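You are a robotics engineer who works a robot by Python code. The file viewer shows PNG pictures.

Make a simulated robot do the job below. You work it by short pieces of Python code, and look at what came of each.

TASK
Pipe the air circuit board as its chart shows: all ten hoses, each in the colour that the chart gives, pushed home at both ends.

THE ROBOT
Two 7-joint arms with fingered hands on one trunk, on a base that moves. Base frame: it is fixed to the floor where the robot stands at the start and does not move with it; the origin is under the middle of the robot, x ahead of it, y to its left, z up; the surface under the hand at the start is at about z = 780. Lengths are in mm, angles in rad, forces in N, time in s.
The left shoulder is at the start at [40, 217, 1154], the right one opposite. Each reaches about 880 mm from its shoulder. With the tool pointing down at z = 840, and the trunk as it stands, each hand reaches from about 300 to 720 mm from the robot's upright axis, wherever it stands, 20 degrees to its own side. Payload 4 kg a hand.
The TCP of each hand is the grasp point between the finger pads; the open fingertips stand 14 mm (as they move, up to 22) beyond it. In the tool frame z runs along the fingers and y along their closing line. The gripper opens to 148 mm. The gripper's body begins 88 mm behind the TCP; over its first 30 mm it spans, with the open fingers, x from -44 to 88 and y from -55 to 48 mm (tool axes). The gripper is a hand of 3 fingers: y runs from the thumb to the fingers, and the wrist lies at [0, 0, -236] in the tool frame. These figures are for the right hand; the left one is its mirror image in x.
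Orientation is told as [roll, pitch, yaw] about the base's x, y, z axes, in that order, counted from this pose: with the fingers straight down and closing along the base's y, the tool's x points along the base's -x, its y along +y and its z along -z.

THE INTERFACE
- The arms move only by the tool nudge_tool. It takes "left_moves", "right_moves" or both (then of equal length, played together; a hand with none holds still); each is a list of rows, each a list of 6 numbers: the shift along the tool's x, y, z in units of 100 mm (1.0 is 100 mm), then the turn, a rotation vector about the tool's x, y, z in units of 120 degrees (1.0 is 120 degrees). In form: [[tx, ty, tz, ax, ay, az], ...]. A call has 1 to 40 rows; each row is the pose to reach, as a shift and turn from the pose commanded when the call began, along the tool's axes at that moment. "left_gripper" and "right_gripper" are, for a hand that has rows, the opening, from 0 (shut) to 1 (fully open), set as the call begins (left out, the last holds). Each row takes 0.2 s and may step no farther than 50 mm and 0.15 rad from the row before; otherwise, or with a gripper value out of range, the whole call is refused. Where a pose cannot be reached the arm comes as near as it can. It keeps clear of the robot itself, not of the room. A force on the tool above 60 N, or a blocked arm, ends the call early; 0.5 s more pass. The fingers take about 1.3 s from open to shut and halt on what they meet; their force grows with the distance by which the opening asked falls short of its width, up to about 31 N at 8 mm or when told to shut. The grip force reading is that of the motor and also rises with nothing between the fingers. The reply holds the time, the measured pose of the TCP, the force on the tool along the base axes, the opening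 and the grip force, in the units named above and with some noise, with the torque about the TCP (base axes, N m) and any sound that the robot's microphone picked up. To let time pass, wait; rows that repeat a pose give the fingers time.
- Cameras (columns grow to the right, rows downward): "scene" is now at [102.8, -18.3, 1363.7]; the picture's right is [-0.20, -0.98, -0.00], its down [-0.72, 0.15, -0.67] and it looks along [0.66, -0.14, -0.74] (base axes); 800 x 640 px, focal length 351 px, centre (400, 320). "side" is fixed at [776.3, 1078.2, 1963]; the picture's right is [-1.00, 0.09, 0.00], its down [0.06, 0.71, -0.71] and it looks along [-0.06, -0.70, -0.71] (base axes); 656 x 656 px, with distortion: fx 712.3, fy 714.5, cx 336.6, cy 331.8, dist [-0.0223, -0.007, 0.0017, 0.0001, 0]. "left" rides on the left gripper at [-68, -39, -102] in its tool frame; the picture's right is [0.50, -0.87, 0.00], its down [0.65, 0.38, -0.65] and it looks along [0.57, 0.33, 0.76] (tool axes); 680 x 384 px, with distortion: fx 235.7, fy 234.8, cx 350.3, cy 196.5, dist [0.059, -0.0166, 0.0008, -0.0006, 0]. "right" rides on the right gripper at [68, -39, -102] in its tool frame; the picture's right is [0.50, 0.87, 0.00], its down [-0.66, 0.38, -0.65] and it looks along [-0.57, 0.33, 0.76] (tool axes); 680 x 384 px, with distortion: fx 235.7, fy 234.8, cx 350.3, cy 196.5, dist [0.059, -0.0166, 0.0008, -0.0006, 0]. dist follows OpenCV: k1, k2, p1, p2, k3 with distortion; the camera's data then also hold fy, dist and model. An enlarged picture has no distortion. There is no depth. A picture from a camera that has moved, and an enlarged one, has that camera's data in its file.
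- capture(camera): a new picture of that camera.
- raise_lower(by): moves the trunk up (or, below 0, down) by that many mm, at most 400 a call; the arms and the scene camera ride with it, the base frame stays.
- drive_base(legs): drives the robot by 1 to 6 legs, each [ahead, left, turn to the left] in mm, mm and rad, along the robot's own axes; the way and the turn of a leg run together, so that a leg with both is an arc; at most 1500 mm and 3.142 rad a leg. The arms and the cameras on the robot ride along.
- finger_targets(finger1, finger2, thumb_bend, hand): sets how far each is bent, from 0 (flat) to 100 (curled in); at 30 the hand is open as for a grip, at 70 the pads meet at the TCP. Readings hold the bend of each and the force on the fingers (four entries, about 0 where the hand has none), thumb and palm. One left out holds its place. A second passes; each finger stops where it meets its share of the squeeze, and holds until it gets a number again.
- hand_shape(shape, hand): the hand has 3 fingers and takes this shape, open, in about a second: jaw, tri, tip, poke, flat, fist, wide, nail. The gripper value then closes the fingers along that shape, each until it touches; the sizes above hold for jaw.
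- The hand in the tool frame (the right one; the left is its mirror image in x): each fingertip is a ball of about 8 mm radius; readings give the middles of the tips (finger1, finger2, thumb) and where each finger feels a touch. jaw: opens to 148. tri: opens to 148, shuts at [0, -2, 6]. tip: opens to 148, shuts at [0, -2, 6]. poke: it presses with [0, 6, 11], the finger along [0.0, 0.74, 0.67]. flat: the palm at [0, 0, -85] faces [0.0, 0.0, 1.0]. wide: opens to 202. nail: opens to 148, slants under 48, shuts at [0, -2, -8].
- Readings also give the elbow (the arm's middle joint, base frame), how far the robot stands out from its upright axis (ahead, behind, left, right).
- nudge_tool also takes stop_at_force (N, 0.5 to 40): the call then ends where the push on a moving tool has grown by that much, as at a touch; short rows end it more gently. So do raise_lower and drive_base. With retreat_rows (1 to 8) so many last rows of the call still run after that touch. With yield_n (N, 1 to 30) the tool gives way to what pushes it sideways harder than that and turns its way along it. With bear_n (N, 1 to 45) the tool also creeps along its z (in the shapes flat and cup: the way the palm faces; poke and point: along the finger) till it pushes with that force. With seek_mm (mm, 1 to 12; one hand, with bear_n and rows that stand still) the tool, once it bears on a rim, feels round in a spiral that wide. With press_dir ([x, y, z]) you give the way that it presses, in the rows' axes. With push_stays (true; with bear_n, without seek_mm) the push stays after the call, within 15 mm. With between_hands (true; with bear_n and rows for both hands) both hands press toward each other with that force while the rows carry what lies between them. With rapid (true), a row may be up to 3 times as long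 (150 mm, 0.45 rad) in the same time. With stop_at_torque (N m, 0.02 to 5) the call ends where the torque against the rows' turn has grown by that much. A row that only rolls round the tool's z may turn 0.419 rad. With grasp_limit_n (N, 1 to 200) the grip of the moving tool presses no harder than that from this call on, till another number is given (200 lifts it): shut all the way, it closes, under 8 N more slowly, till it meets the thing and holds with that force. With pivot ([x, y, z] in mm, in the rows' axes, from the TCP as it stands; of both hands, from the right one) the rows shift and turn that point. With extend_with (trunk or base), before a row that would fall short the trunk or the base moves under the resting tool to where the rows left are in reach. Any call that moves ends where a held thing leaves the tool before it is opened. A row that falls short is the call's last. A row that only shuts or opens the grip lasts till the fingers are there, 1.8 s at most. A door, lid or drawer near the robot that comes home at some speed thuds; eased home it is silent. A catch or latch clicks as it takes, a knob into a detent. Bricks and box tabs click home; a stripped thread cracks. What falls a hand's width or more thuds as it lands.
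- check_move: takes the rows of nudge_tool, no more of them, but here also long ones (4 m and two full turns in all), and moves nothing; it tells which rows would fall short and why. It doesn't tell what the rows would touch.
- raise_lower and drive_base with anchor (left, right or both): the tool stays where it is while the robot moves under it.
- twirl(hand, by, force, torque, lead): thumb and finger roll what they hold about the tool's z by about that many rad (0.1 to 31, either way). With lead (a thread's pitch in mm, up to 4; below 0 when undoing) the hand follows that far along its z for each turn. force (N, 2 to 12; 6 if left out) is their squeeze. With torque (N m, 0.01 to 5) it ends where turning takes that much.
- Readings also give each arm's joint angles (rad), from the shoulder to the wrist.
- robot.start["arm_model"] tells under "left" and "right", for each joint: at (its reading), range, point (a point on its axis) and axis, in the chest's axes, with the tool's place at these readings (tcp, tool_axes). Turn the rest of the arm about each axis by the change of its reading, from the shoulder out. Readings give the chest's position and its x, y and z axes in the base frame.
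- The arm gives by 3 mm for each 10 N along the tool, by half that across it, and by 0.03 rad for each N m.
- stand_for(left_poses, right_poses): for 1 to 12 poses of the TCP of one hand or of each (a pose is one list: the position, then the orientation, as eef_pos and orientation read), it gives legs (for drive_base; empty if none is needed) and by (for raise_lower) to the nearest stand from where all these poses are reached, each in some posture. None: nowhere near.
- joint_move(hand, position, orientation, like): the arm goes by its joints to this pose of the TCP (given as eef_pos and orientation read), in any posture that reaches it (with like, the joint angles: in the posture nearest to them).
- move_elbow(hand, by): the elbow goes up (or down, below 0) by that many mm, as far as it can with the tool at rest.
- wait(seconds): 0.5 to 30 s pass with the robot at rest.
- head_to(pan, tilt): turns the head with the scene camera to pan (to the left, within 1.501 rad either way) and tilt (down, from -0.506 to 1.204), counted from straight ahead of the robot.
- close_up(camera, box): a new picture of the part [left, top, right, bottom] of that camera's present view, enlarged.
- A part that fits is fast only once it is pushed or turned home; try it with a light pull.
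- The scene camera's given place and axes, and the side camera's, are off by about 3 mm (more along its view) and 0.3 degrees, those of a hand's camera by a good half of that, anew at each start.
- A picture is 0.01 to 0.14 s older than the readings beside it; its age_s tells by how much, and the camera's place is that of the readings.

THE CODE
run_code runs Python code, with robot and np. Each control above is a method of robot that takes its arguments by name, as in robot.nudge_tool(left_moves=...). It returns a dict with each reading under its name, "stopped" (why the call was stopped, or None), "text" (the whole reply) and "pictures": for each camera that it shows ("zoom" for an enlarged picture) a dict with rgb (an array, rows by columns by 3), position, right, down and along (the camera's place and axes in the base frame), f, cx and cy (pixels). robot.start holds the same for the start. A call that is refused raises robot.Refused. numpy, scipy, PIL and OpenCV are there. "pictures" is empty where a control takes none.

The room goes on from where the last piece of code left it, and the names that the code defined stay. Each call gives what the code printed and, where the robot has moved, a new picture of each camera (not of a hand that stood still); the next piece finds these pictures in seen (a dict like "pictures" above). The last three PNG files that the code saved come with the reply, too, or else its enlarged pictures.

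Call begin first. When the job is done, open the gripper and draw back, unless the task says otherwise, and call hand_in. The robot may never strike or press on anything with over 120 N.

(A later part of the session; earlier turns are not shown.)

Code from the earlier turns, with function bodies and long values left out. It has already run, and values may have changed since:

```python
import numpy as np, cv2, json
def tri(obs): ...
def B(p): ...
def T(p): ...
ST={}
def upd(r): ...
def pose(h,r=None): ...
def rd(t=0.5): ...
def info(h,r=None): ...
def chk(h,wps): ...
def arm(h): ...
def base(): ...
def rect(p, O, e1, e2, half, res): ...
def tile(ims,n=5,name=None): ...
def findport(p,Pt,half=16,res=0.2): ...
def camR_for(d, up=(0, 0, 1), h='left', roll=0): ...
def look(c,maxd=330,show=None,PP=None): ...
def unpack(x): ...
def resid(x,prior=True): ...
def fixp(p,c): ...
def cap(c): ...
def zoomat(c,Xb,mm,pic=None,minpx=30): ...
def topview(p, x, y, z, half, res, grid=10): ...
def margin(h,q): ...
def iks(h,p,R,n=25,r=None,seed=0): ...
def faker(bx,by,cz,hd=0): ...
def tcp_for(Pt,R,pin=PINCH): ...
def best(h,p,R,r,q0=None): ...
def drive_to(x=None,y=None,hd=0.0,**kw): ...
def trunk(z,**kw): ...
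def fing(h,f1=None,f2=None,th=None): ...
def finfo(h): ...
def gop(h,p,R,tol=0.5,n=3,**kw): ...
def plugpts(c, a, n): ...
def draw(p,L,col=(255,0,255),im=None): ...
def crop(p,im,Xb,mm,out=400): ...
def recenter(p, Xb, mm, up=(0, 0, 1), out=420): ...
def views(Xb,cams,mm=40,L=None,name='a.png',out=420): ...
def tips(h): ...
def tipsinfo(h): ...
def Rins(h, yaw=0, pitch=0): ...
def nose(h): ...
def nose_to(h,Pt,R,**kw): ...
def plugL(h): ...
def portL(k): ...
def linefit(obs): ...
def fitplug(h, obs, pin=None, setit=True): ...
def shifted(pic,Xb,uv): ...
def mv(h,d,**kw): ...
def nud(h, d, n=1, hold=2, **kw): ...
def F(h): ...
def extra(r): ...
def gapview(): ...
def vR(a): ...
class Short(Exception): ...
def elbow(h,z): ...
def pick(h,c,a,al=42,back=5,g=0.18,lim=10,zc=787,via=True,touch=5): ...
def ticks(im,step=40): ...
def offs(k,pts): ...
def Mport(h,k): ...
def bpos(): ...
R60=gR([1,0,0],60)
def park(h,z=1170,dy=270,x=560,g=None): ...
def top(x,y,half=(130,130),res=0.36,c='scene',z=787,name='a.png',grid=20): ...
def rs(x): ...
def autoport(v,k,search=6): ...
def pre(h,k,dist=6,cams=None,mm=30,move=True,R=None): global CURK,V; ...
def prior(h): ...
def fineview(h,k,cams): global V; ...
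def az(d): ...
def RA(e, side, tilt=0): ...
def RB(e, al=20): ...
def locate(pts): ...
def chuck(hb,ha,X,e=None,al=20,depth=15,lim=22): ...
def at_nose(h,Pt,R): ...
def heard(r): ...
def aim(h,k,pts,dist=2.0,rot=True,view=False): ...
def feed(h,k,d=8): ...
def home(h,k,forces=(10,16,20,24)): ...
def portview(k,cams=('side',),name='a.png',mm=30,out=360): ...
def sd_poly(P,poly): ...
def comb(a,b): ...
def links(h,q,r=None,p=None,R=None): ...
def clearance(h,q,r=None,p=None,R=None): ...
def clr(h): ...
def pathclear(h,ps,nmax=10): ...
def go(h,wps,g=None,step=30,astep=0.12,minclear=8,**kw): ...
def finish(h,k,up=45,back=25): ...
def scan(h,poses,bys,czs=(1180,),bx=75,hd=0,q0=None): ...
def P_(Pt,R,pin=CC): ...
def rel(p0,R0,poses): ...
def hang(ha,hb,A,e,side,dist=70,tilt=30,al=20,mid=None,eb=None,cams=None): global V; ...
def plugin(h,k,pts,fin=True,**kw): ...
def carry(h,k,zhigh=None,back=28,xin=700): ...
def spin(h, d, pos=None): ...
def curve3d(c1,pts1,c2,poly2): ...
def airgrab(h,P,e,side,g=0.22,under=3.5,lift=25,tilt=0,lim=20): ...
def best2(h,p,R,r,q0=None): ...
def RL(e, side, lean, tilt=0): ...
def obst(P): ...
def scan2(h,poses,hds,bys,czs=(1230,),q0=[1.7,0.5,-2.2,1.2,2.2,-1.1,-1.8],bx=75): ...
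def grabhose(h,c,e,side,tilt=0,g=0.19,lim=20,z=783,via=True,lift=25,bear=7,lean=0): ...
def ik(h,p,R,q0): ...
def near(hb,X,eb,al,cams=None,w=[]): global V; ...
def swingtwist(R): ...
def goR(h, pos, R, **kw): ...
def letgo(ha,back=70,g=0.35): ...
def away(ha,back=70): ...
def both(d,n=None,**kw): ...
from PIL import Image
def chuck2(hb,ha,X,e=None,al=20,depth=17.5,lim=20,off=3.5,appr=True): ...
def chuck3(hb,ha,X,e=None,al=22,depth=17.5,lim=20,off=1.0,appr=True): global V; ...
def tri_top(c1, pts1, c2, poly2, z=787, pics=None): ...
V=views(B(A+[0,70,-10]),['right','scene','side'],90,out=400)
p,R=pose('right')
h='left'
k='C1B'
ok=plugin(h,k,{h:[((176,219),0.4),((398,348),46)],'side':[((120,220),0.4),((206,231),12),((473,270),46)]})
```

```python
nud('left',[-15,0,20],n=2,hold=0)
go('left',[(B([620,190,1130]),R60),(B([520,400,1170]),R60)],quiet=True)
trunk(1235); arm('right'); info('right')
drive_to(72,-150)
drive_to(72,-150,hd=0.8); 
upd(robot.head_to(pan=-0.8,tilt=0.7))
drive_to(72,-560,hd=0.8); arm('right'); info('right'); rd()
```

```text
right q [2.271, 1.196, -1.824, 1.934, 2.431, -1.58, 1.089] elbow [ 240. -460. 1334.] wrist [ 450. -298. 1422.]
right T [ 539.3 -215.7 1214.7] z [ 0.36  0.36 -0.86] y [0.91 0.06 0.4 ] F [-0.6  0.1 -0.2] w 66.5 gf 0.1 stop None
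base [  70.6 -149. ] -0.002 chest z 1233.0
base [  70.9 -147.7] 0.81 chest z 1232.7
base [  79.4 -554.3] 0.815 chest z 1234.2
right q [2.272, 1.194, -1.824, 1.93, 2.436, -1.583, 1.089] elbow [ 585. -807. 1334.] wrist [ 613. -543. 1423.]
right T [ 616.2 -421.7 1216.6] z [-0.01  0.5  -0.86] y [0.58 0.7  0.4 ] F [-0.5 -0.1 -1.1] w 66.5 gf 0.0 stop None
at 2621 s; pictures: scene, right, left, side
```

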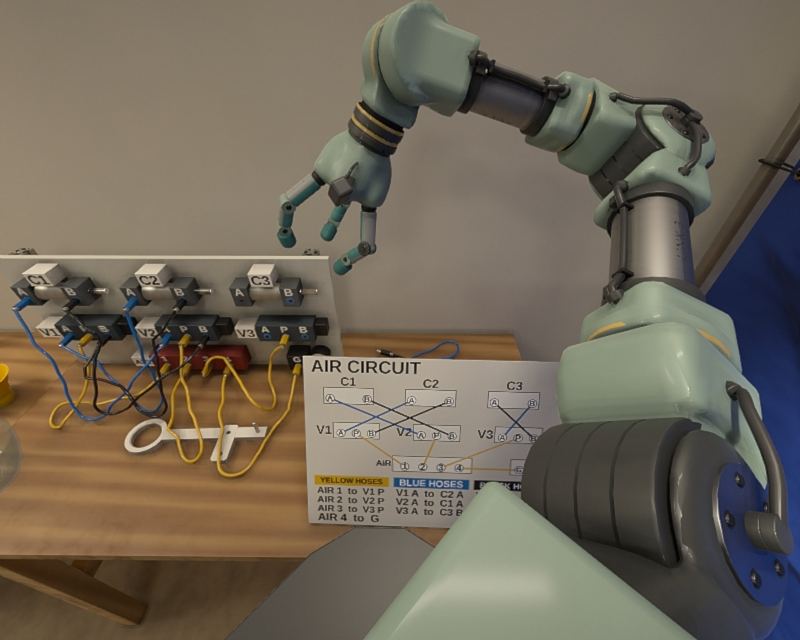

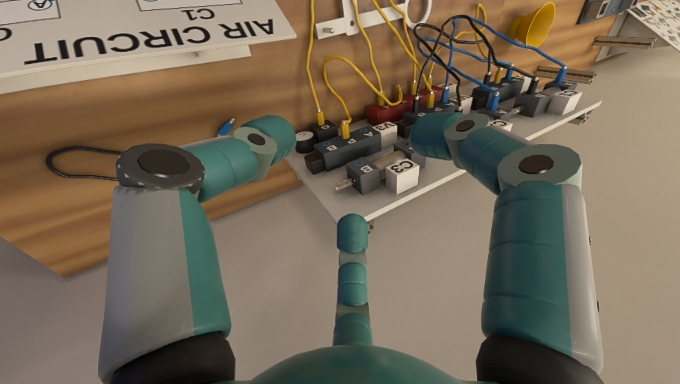

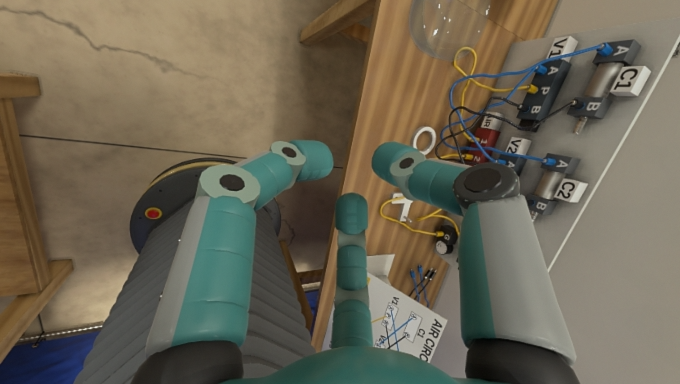

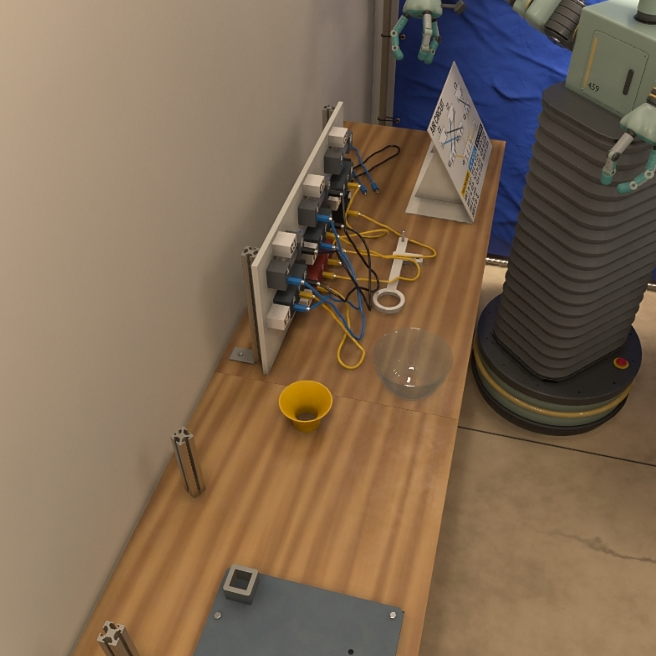

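```python
R=RA(118,1); q0=np.array(ST['r']['right_joint angles'])
poses=[(B([680,-500,1130]),R),(B([760,-590,1020]),R),P_([795,-625,900],R),P_([795,-625,788],R)]
scan2('right',poses,[0.815,1.0],[-555,-480],czs=(1235,),q0=q0,bx=79)
print(chk('right',poses[:3]))
```

```text
0.815 -555 1235 0.000 m0.34 q [ 2.3  1.1 -2.2  1.7  2.5 -1.9  1.5] el [ 597. -767. 1354.] board (146, 'body')
      0.000 m0.62 q [ 1.9  1.3 -1.9  1.6  2.2 -1.8  1.2] el [ 598. -817. 1266.] wall (84, 'body')
      0.000 m0.62 q [ 1.6  1.3 -1.9  1.3  2.1 -1.5  0.8] el [ 603. -808. 1230.] wall (49, 'body')
      0.000 m0.91 q [ 1.1  1.2 -1.6  1.2  2.  -1.3  0.7] el [ 605. -781. 1162.] wall (49, 'body')
0.815 -480 1235 0.000 m0.31 q [ 2.4  1.3 -2.2  1.8  2.6 -2.1  1.5] el [ 581. -758. 1322.] board (146, 'body')
      0.000 m0.62 q [ 2.   1.5 -1.9  1.6  2.2 -1.9  1.1] el [ 571. -796. 1253.] wall (84, 'body')
      0.000 m0.55 q [ 1.7  1.4 -2.   1.4  2.1 -1.5  0.7] el [ 581. -780. 1232.] wall (49, 'body')
      0.000 m0.52 q [ 1.3  1.3 -2.   1.2  2.1 -1.1  0.5] el [ 598. -738. 1193.] wall (49, 'body')
1.0 -555 1235 0.000 m0.27 q [ 2.5  1.4 -2.2  1.8  2.6 -2.2  1.8] el [ 618. -765. 1302.] board (146, 'body')
      0.000 m0.62 q [ 2.   1.6 -1.9  1.7  2.2 -2.   1.3] el [ 600. -818. 1235.] wall (84, 'body')
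      0.000 m0.50 q [ 1.7  1.6 -2.1  1.5  2.  -1.5  0.8] el [ 604. -810. 1228.] wall (49, 'body')
      0.000 m0.42 q [ 1.4  1.4 -2.1  1.3  2.1 -1.   0.6] el [ 625. -760. 1206.] wall (49, 'body')
1.0 -480 1235 0.000 m0.27 q [ 0.4  1.8 -0.2  1.9  2.6 -2.2  1.6] el [ 583. -756. 1310.] board (146, 'body')
      0.000 m0.61 q [ 2.   1.8 -1.8  1.7  2.3 -2.2  1.2] el [ 568. -789. 1211.] wall (84, 'body')
      0.000 m0.52 q [ 1.8  1.7 -2.   1.4  2.  -1.5  0.7] el [ 575. -780. 1218.] wall (49, 'body')
      0.000 m0.40 q [ 1.4  1.5 -2.2  1.3  2.1 -1.   0.4] el [ 608. -725. 1212.] wall (49, 'body')
every row is in reach
right fingertips at the last pose, as now bent (base frame): [[557.0, -816.0, 900.0], [569.0, -886.0, 900.0], [502.0, -861.0, 900.0]]
at 2621 s; pictures: scene, side
```

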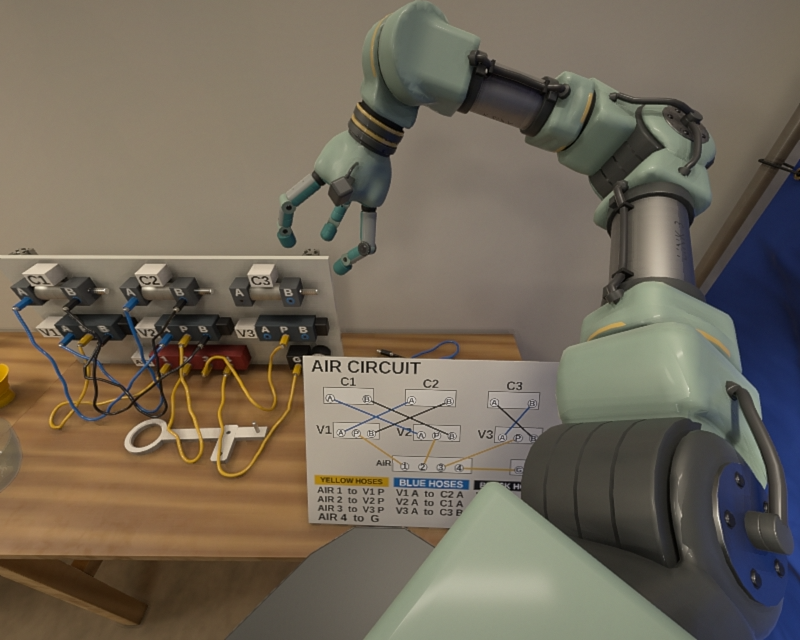

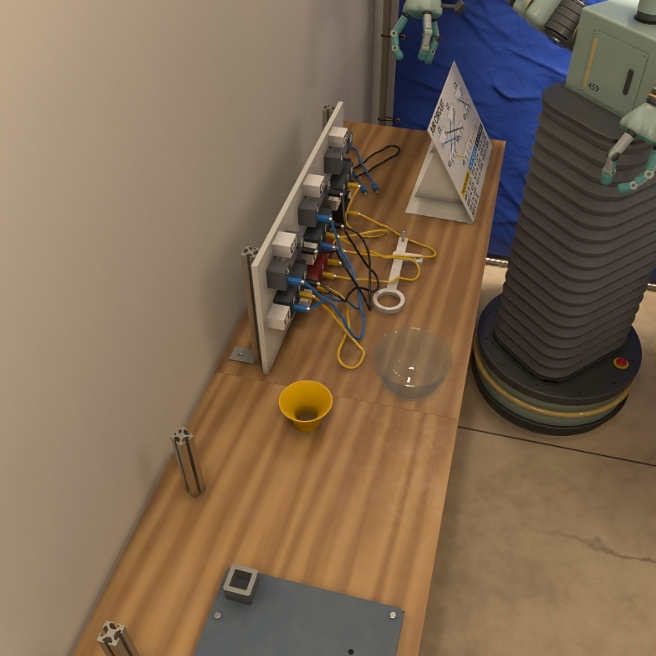

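```python
scan2('right',poses+[(B([700,-470,1200]),RA(118,1,15))],[0.65,0.815],[-640,-720],czs=(1235,),q0=q0,bx=79)
print(ST['r']['stands out'])
```

```text
0.65 -640 1235 0.000 m0.36 q [ 1.9  0.6 -1.7  1.4  2.5 -2.1  1.6] el [ 594. -763. 1329.] board (146, 'body')
      0.000 m0.56 q [ 1.8  0.8 -1.9  1.3  2.3 -1.7  1.1] el [ 602. -818. 1287.] wall (84, 'body')
      0.000 m0.68 q [ 1.5  0.8 -1.9  1.1  2.2 -1.5  0.8] el [ 606. -815. 1220.] wall (49, 'body')
      0.000 m0.55 q [ 1.4  0.7 -2.   0.8  2.2 -1.2  0.6] el [ 599. -774. 1162.] wall (49, 'body')
      0.001 m0.23 q [ 1.9  0.6 -1.5  1.1  2.6 -2.2  1.5] el [ 593. -748. 1330.] wall (116, 'fore')
0.65 -720 1235 0.000 m0.39 q [ 1.8  0.4 -1.6  1.1  2.5 -2.1  1.6] el [ 581. -757. 1317.] board (146, 'body')
      0.000 m0.50 q [ 1.8  0.6 -1.9  1.   2.4 -1.7  1.1] el [ 600. -817. 1285.] wall (84, 'body')
      0.000 m0.65 q [ 1.5  0.6 -1.9  0.8  2.2 -1.5  0.9] el [ 602. -815. 1211.] wall (49, 'body')
      0.006 m0.24 q [ 1.4  0.4 -2.3  0.5  2.6 -1.2  0.5] el [ 579. -755. 1151.] chart (43, 'upper')
      0.000 m0.39 q [ 1.8  0.3 -1.2  0.7  2.5 -2.3  1.5] el [ 568. -726. 1320.] wall (116, 'fore')
0.815 -640 1235 0.000 m0.35 q [ 2.   0.9 -1.8  1.5  2.5 -2.   1.6] el [ 616. -770. 1333.] board (146, 'body')
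      0.000 m0.60 q [ 1.9  1.1 -2.   1.4  2.3 -1.8  1.2] el [ 619. -830. 1283.] wall (84, 'body')
      0.000 m0.70 q [ 1.5  1.1 -1.9  1.3  2.1 -1.5  0.9] el [ 622. -829. 1223.] wall (49, 'body')
      0.000 m0.66 q [ 1.3  1.  -1.9  1.1  2.1 -1.2  0.7] el [ 621. -793. 1169.] wall (49, 'body')
      0.001 m0.21 q [ 1.9  0.9 -1.5  1.3  2.7 -2.2  1.6] el [ 619. -758. 1321.] wall (116, 'fore')
0.815 -720 1235 0.000 m0.37 q [ 1.9  0.7 -1.7  1.3  2.5 -2.1  1.7] el [ 612. -767. 1322.] board (146, 'body')
      0.000 m0.56 q [ 1.8  0.9 -1.9  1.3  2.3 -1.7  1.2] el [ 626. -833. 1285.] wall (84, 'body')
      0.000 m0.68 q [ 1.5  0.9 -1.9  1.1  2.2 -1.5  1. ] el [ 629. -835. 1221.] wall (49, 'body')
      0.000 m0.69 q [ 1.3  0.8 -1.9  0.9  2.1 -1.3  0.8] el [ 618. -801. 1156.] wall (49, 'body')
      0.000 m0.31 q [ 1.8  0.6 -1.3  1.   2.6 -2.3  1.6] el [ 610. -748. 1311.] wall (116, 'fore')
[511.0, 276.0, 611.0, 618.0]
at 2621 s; pictures: none, as the robot has not moved
```

```python
drive_to(76,-690,hd=0.81)
R=RA(118,1)
go('right',[(B([700,-580,1150]),R),(B([790,-660,1020]),R)],g=0.19,quiet=True); arm('right'); clr('right'); rd()
top(770,-580,half=(190,130),res=0.4,c='right',name='a.png')
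top(770,-580,half=(190,130),res=0.4,c='side',name='b.png')
```

```text
base [  72.8 -692.9] 0.811 chest z 1233.7
right q [1.913, 1.068, -2.051, 1.314, 2.306, -1.73, 1.042] elbow [ 614. -881. 1288.] wrist [ 787. -664. 1259.]
right clear {'wall': (53, 'body')}
Traceback (most recent call last):
  File "code309", line 5, in <module>
    top(770,-580,half=(190,130),res=0.4,c='right',name='a.png')
    ~~~^^^^^^^^^^^^^^^^^^^^^^^^^^^^^^^^^^^^^^^^^^^^^^^^^^^^^^^^
  File "code61", line 6, in top
    hh=half if np.isscalar(half) else max(half); zz=zoomat(c,B([x,y,z]),hh*1.1); im=topview(zz,x,y,z,half,res,grid=grid)
                                                                                    ~~~~~~~^^^^^^^^^^^^^^^^^^^^^^^^^^^^^
  File "code18", line 26, in topview
    im=rect(p,B([x,y,z]),EY,-EX,half,res).copy(); h1,h2=(half,half) if np.isscalar(half) else half
       ~~~~^^^^^^^^^^^^^^^^^^^^^^^^^^^^^^
  File "code13", line 19, in rect
    Xc=(X.reshape(-1,3)-p['position'])@camR(p); K,d=Kd(p); x=Xc[:,0]/Xc[:,2];y=Xc[:,1]/Xc[:,2];r2=x*x+y*y
                        ~^^^^^^^^^^^^
TypeError: 'NoneType' object is not subscriptable
at 2627 s; pictures: scene, right, left, side
```

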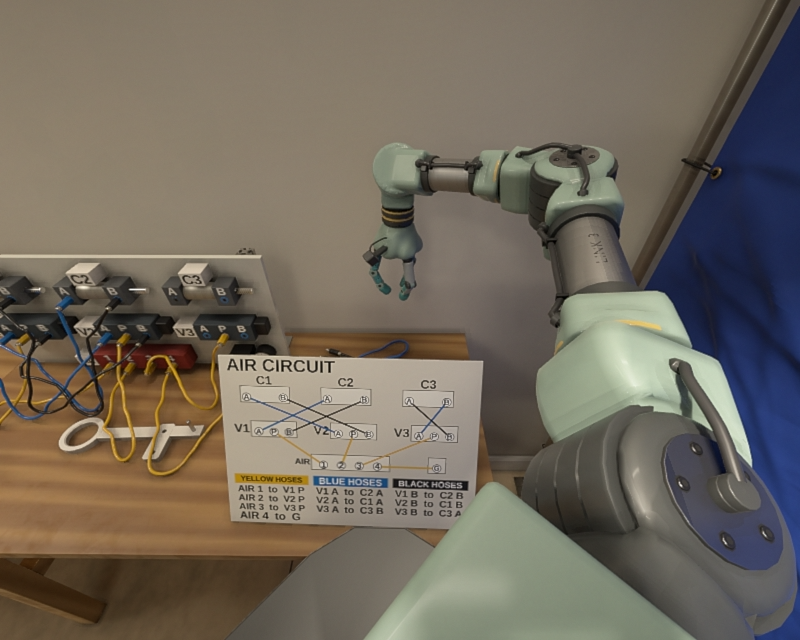

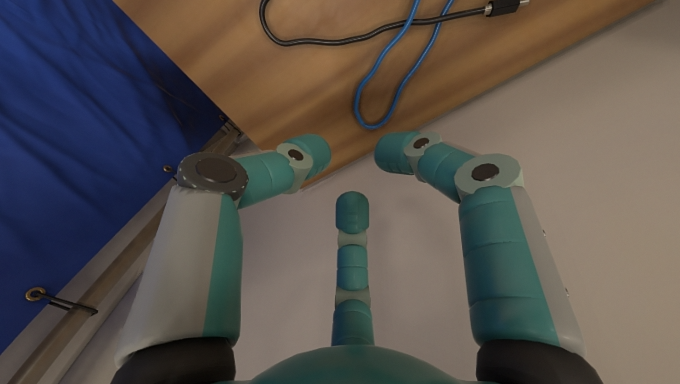

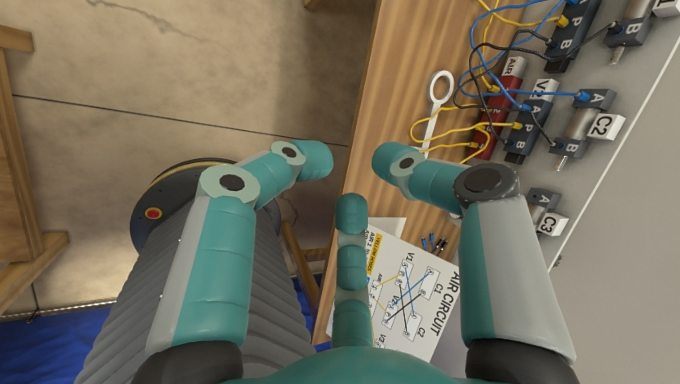

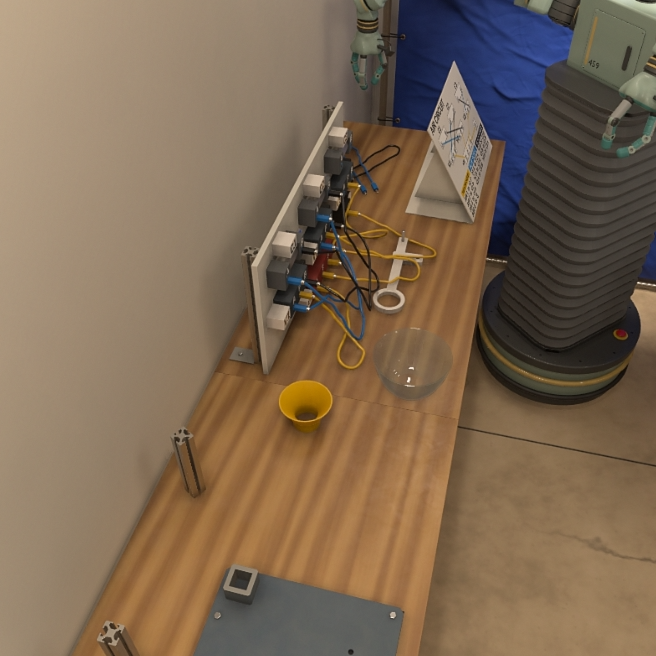

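```python
go('right',[(B([740,-560,980]),R)],quiet=True); rd()
Image.fromarray(topview(cap('right'),770,-590,787,(190,130),0.4,grid=20)).save('a.png')
go('right',[P_([800,-625,890],R)],quiet=True); arm('right'); clr('right'); rd()
top(800,-625,half=(80,80),res=0.25,c='right',grid=10,name='b.png')
```

```text
right q [1.604, 0.946, -2.011, 1.15, 2.175, -1.421, 0.895] elbow [ 623. -830. 1229.] wrist [ 795. -630. 1135.]
right clear {'wall': (46, 'body')}
at 2631 s; pictures: scene, right, side, a.png, b.png
```

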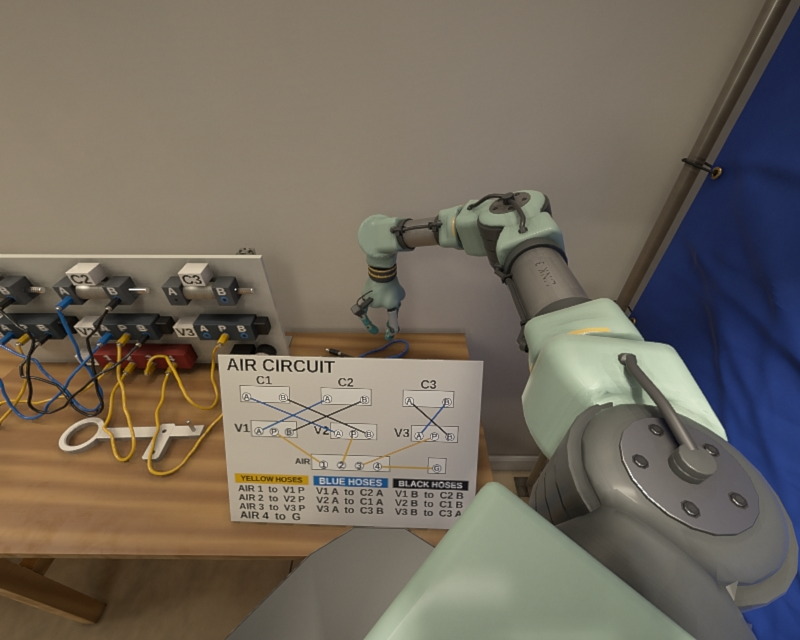

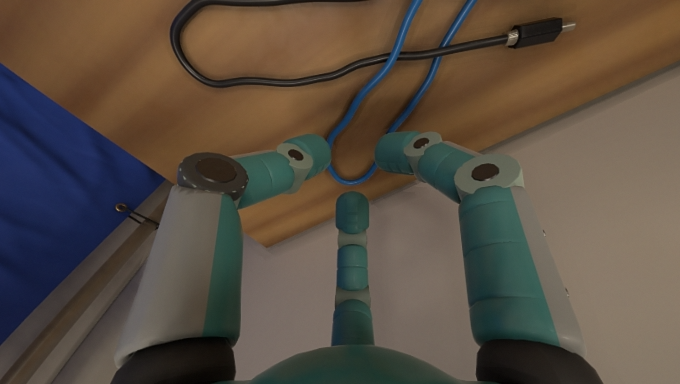

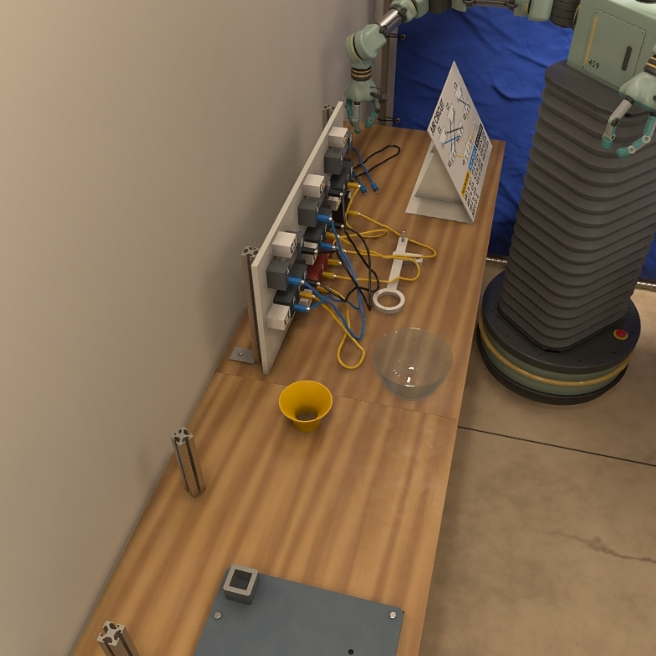

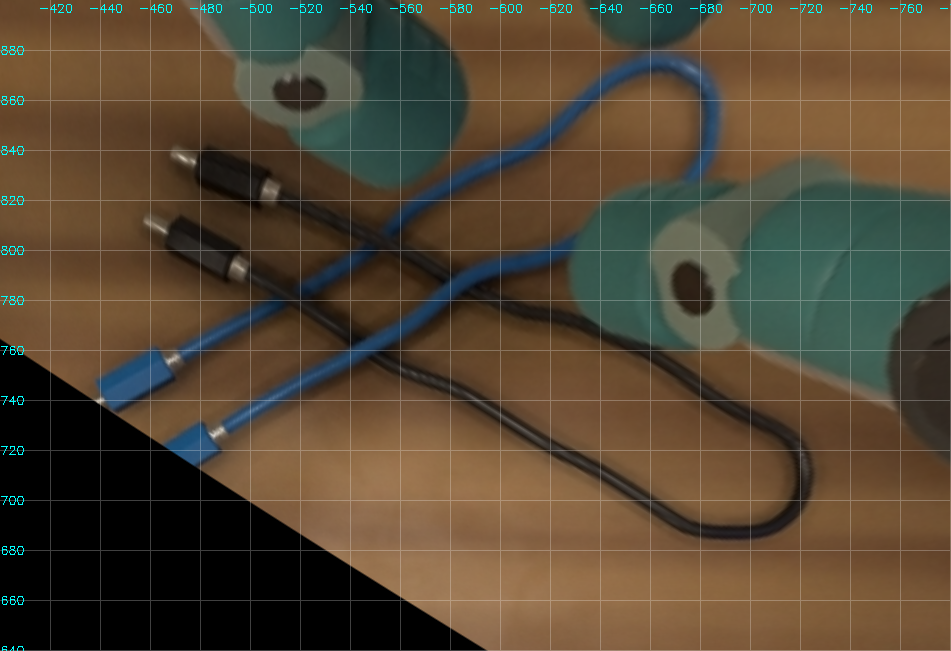

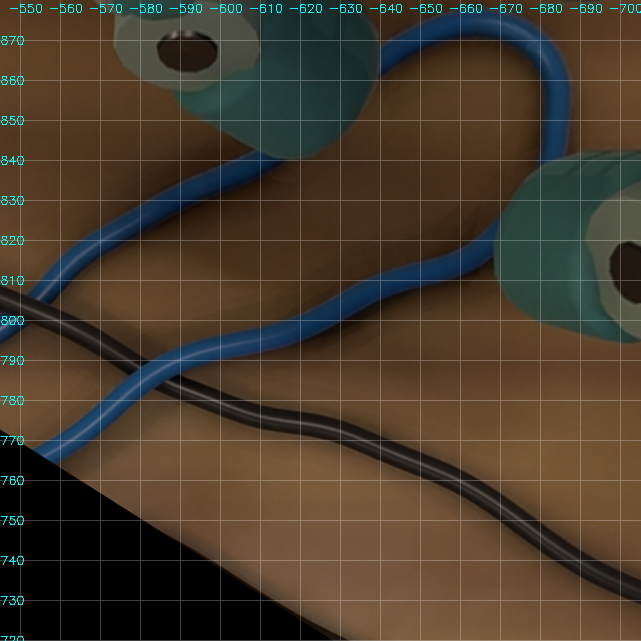

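```python
grabhose('right',(805.5,-634),114,1,via=False,lift=40)
R=pose('right')[1]
go('right',[(B([800,-640,900]),R),(B([780,-650,980]),R)],step=12,quiet=True); arm('right'); rd()
V=views(B([770,-590,860]),['side'],170,out=700)
```

```text
right clear {'wall': (37, 'body')}
down: tips [[808.2, -613.4, 789.3], [823.3, -648.7, 789.3], [785.7, -644.5, 788.4]] F [ 0.5 -0.4  5.7] [1.1, 3.9, 0.0, 0.0, 3.4, 0.0]
shut z [789.6 789.  789.1] [-0.2 -0.7  7.1]
right clear {'wall': (39, 'body')}
tips [[10.3, 5.4, 5.5], [-9.9, 6.0, 6.1], [0.4, -8.9, 6.0]] w 1.4 None
right q [1.773, 1.063, -1.99, 1.347, 2.204, -1.618, 1.127] elbow [ 617. -874. 1272.] wrist [ 776. -651. 1218.]
at 2646 s; pictures: scene, right, side, a.png
```

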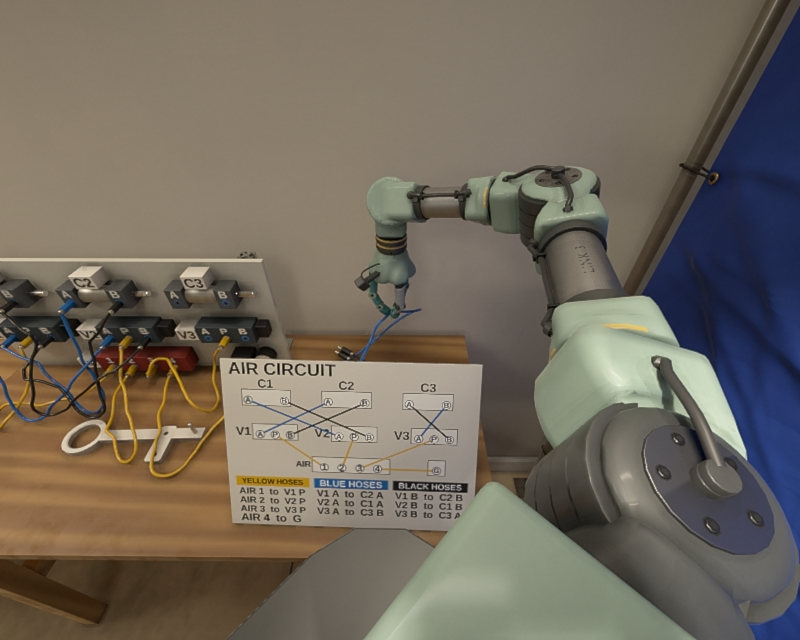

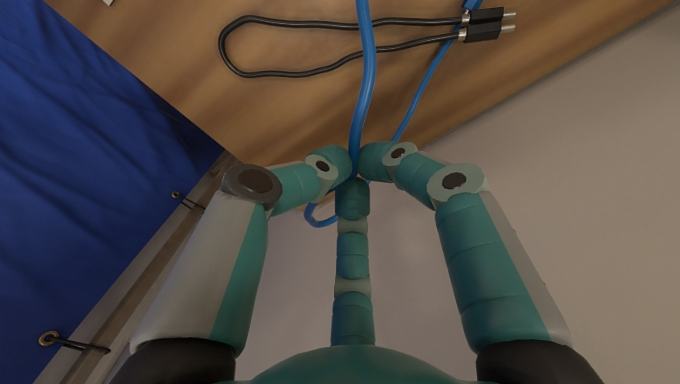

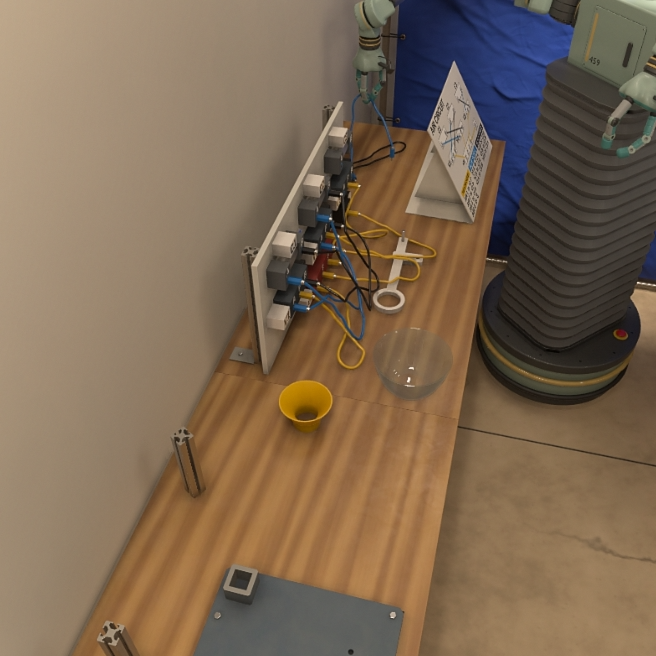

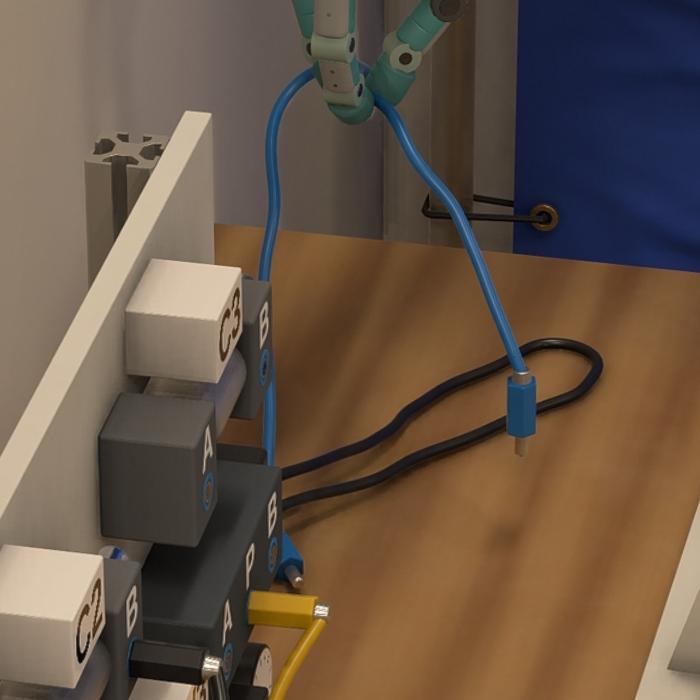

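```python
go('right',[(B([790,-570,1030]),R),(B([790,-520,1100]),R)],step=10,quiet=True); arm('right'); clr('right'); rd(1)
V=views(B([770,-540,900]),['side','scene'],190,out=600)
```

```text
right q [1.88, 0.663, -1.941, 0.869, 2.498, -1.939, 1.192] elbow [ 608. -734. 1325.] wrist [ 787. -521. 1341.]
right clear {'wall': (54, 'body')}
at 2653 s; pictures: scene, right, side, a.png
```

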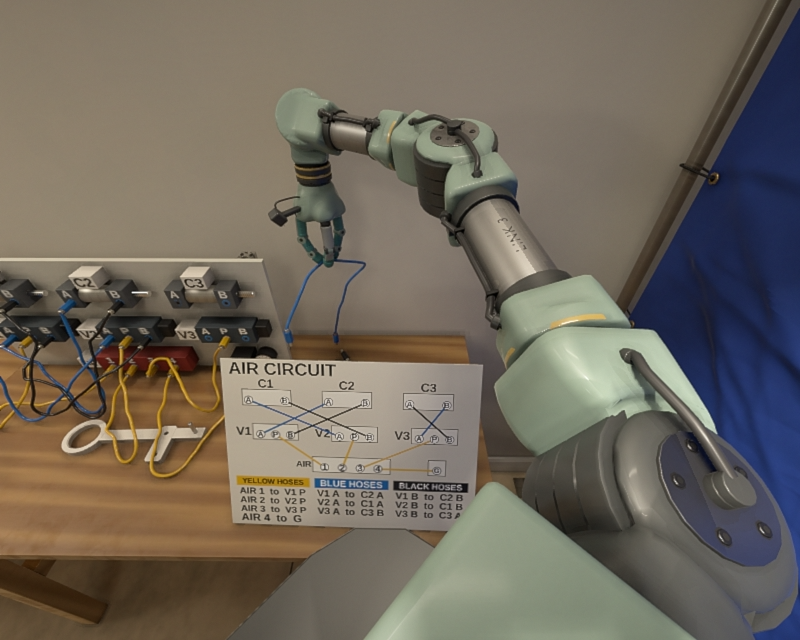

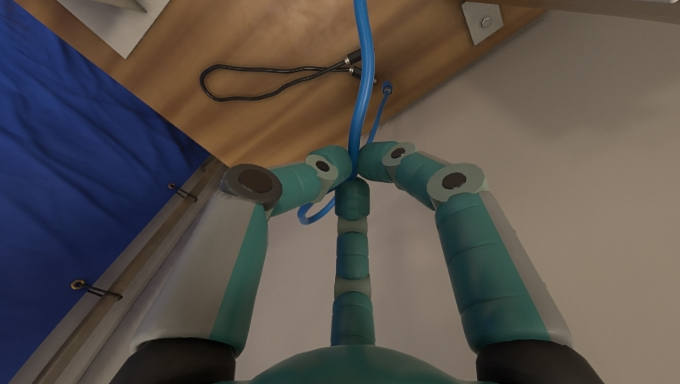

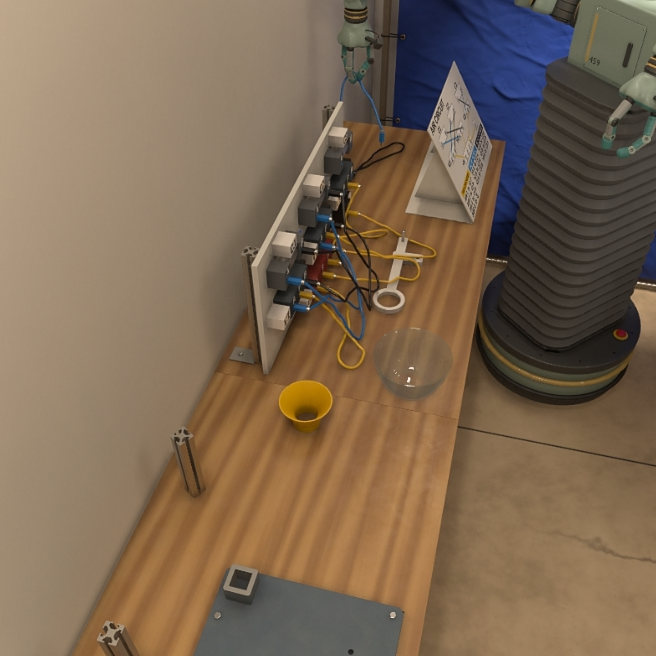

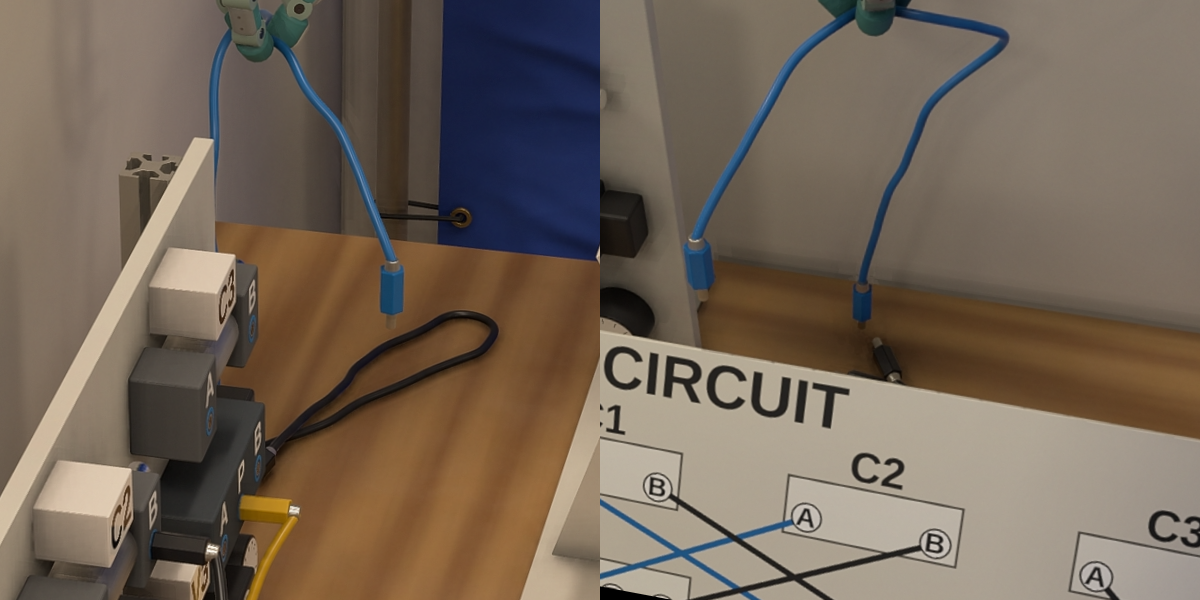

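```python
go('right',[(B([760,-560,1130]),R)],step=12,quiet=True)
trunk(1328)
go('right',[(B([700,-540,1255]),RA(108,1,5)),(B([640,-520,1265]),RA(100,1,10))],step=12,astep=0.05,quiet=True); arm('right'); rd(1.5)
V=views(B([650,-500,1100]),['side','scene'],220,out=600)
```

```text
right q [2.227, 0.876, -2.019, 1.646, 2.552, -1.744, 1.859] elbow [ 592. -835. 1476.] wrist [ 640. -561. 1501.]
at 2665 s; pictures: scene, right, left, side, a.png
```

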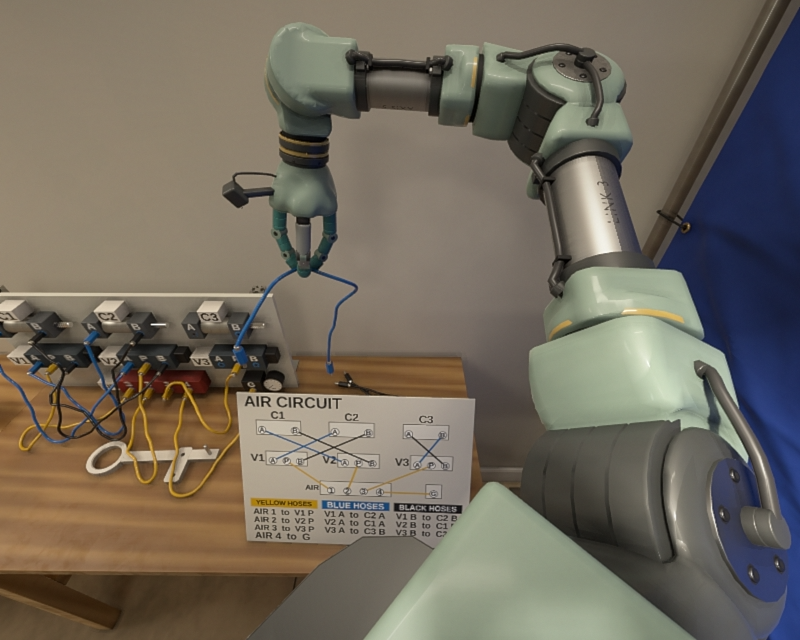

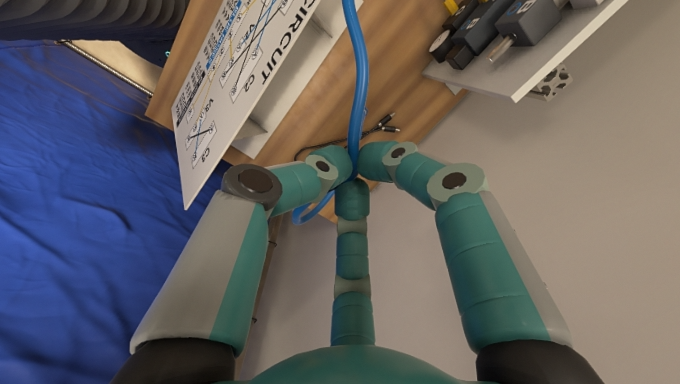

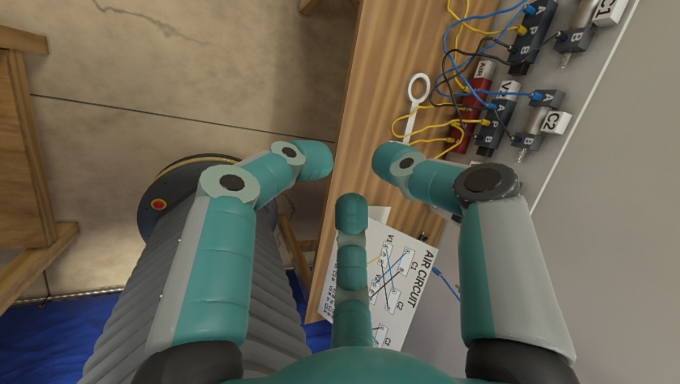

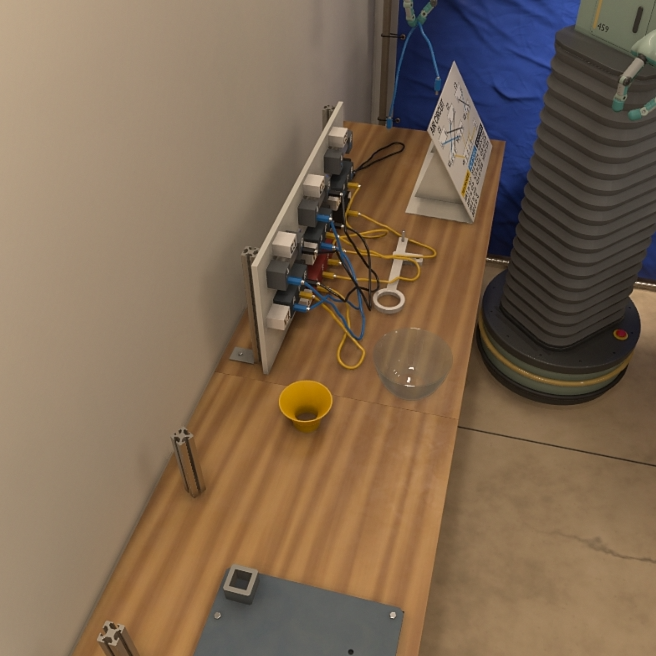

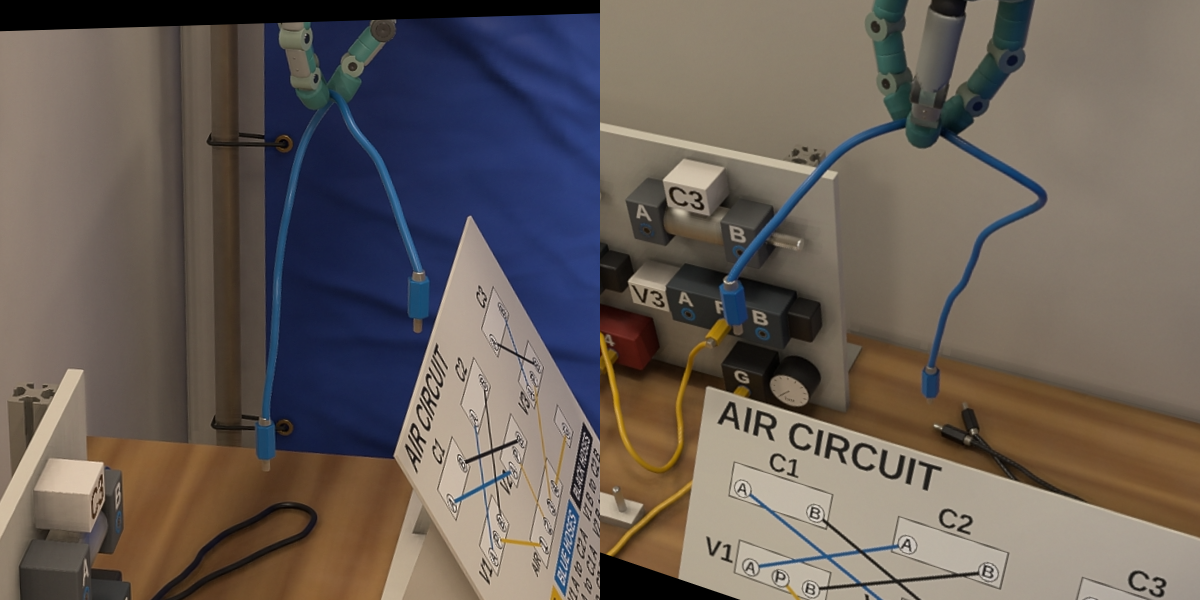

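```python
for n,a,b in (('near',(418,330),(138,332)),('far',(266,468),(330,401))): print(n,T(tri([(V['side'],a),(V['scene'],b)])[0]).round())
p,R=pose('right'); go('right',[(B([620,-520,1268]),R)],quiet=True)
drive_to(76,-400,hd=0.81); info('right')
p,R=pose('right'); go('right',[(B([540,-230,1268]),RA(100,1,15))],step=12,quiet=True)
drive_to(76,-300,hd=0.4,anchor='right'); arm('right')
drive_to(75,-220,hd=0.0,anchor='right'); arm('right'); upd(robot.head_to(pan=0,tilt=0.7)); info('right'); info('left')
```

```text
near [ 555. -419. 1124.]
far [ 683. -513.  954.]
base [  73.6 -398.9] 0.818 chest z 1329.2
right T [ 618.1 -228.4 1267.7] z [-0.03  0.17 -0.99] y [0.98 0.18 0.  ] F [ 0.9 -0.4 -0.5] w 1.6 gf 19.8 stop None
base [  77.5 -299.4] 0.398 chest z 1328.4
right q [2.161, 0.653, -1.843, 1.871, 2.539, -1.525, 1.808] elbow [ 512. -563. 1495.] wrist [ 546. -285. 1499.]
base [  73.2 -215. ] -0.005 chest z 1328.5
right q [2.051, 0.368, -1.733, 1.632, 2.623, -1.604, 1.517] elbow [ 428. -535. 1488.] wrist [ 547. -283. 1499.]
right T [ 541.  -226.6 1267.2] z [-0.05  0.25 -0.97] y [ 0.99  0.17 -0.  ] F [ 0.1 -0.4 -0.6] w 1.5 gf 19.7 stop None
left T [ 518.6   99.8 1278.8] z [ 0.5   0.01 -0.87] y [-0.87 -0.   -0.5 ] F [0.2 0.2 0.4] w 25.6 gf 0.1 stop None
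at 2688 s; pictures: scene, right, left, side
```

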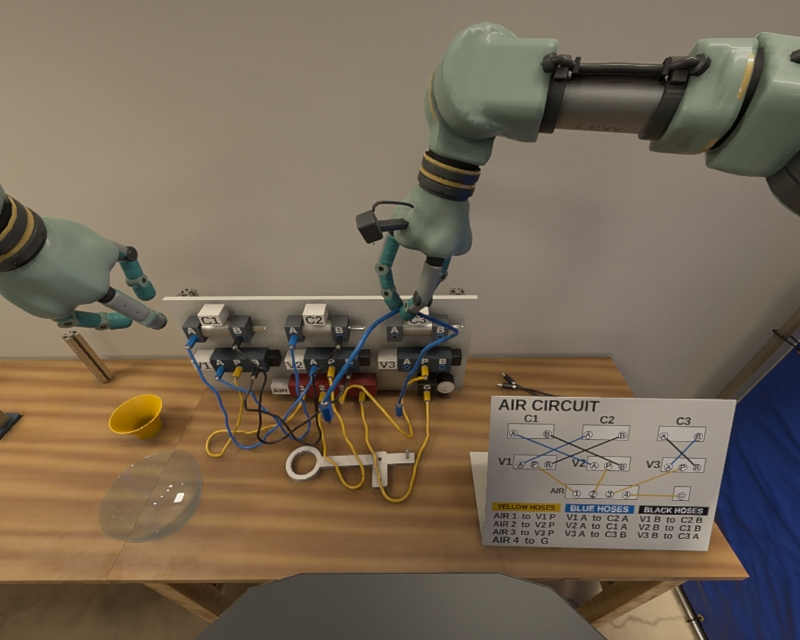

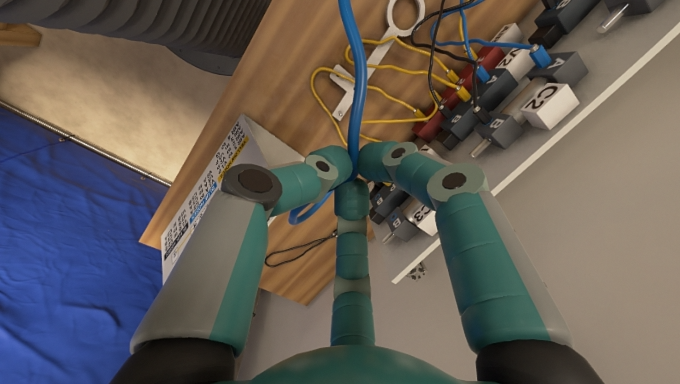

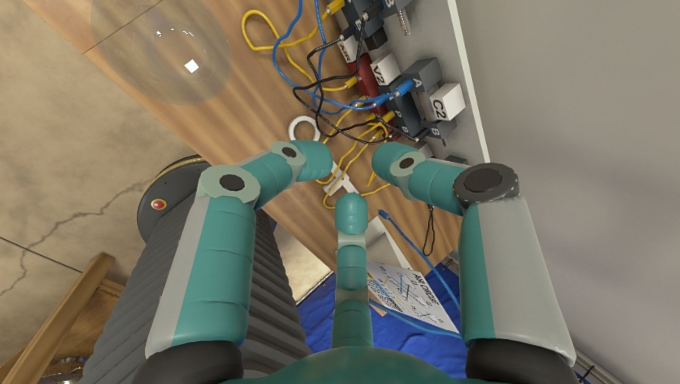

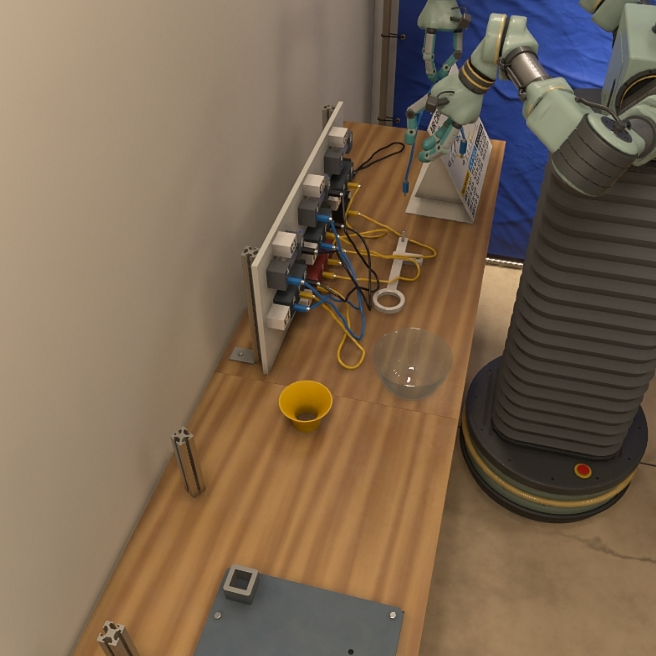

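```python
go('right',[(B([545,-230,1260]),RA(92,1,35))],step=12,astep=0.05,quiet=True); arm('right')
go('left',[(B([520,190,1230]),R60)],quiet=True); rd(1.5)
A=T(pose('right')[0]); V=views(B(A+[-30,100,-80]),['left','scene','side'],130,out=400)
```

```text
right q [1.88, 0.597, -1.607, 1.785, 2.47, -1.286, 1.461] elbow [ 418. -613. 1426.] wrist [ 546. -367. 1456.]
at 2694 s; pictures: scene, right, left, side, a.png
```

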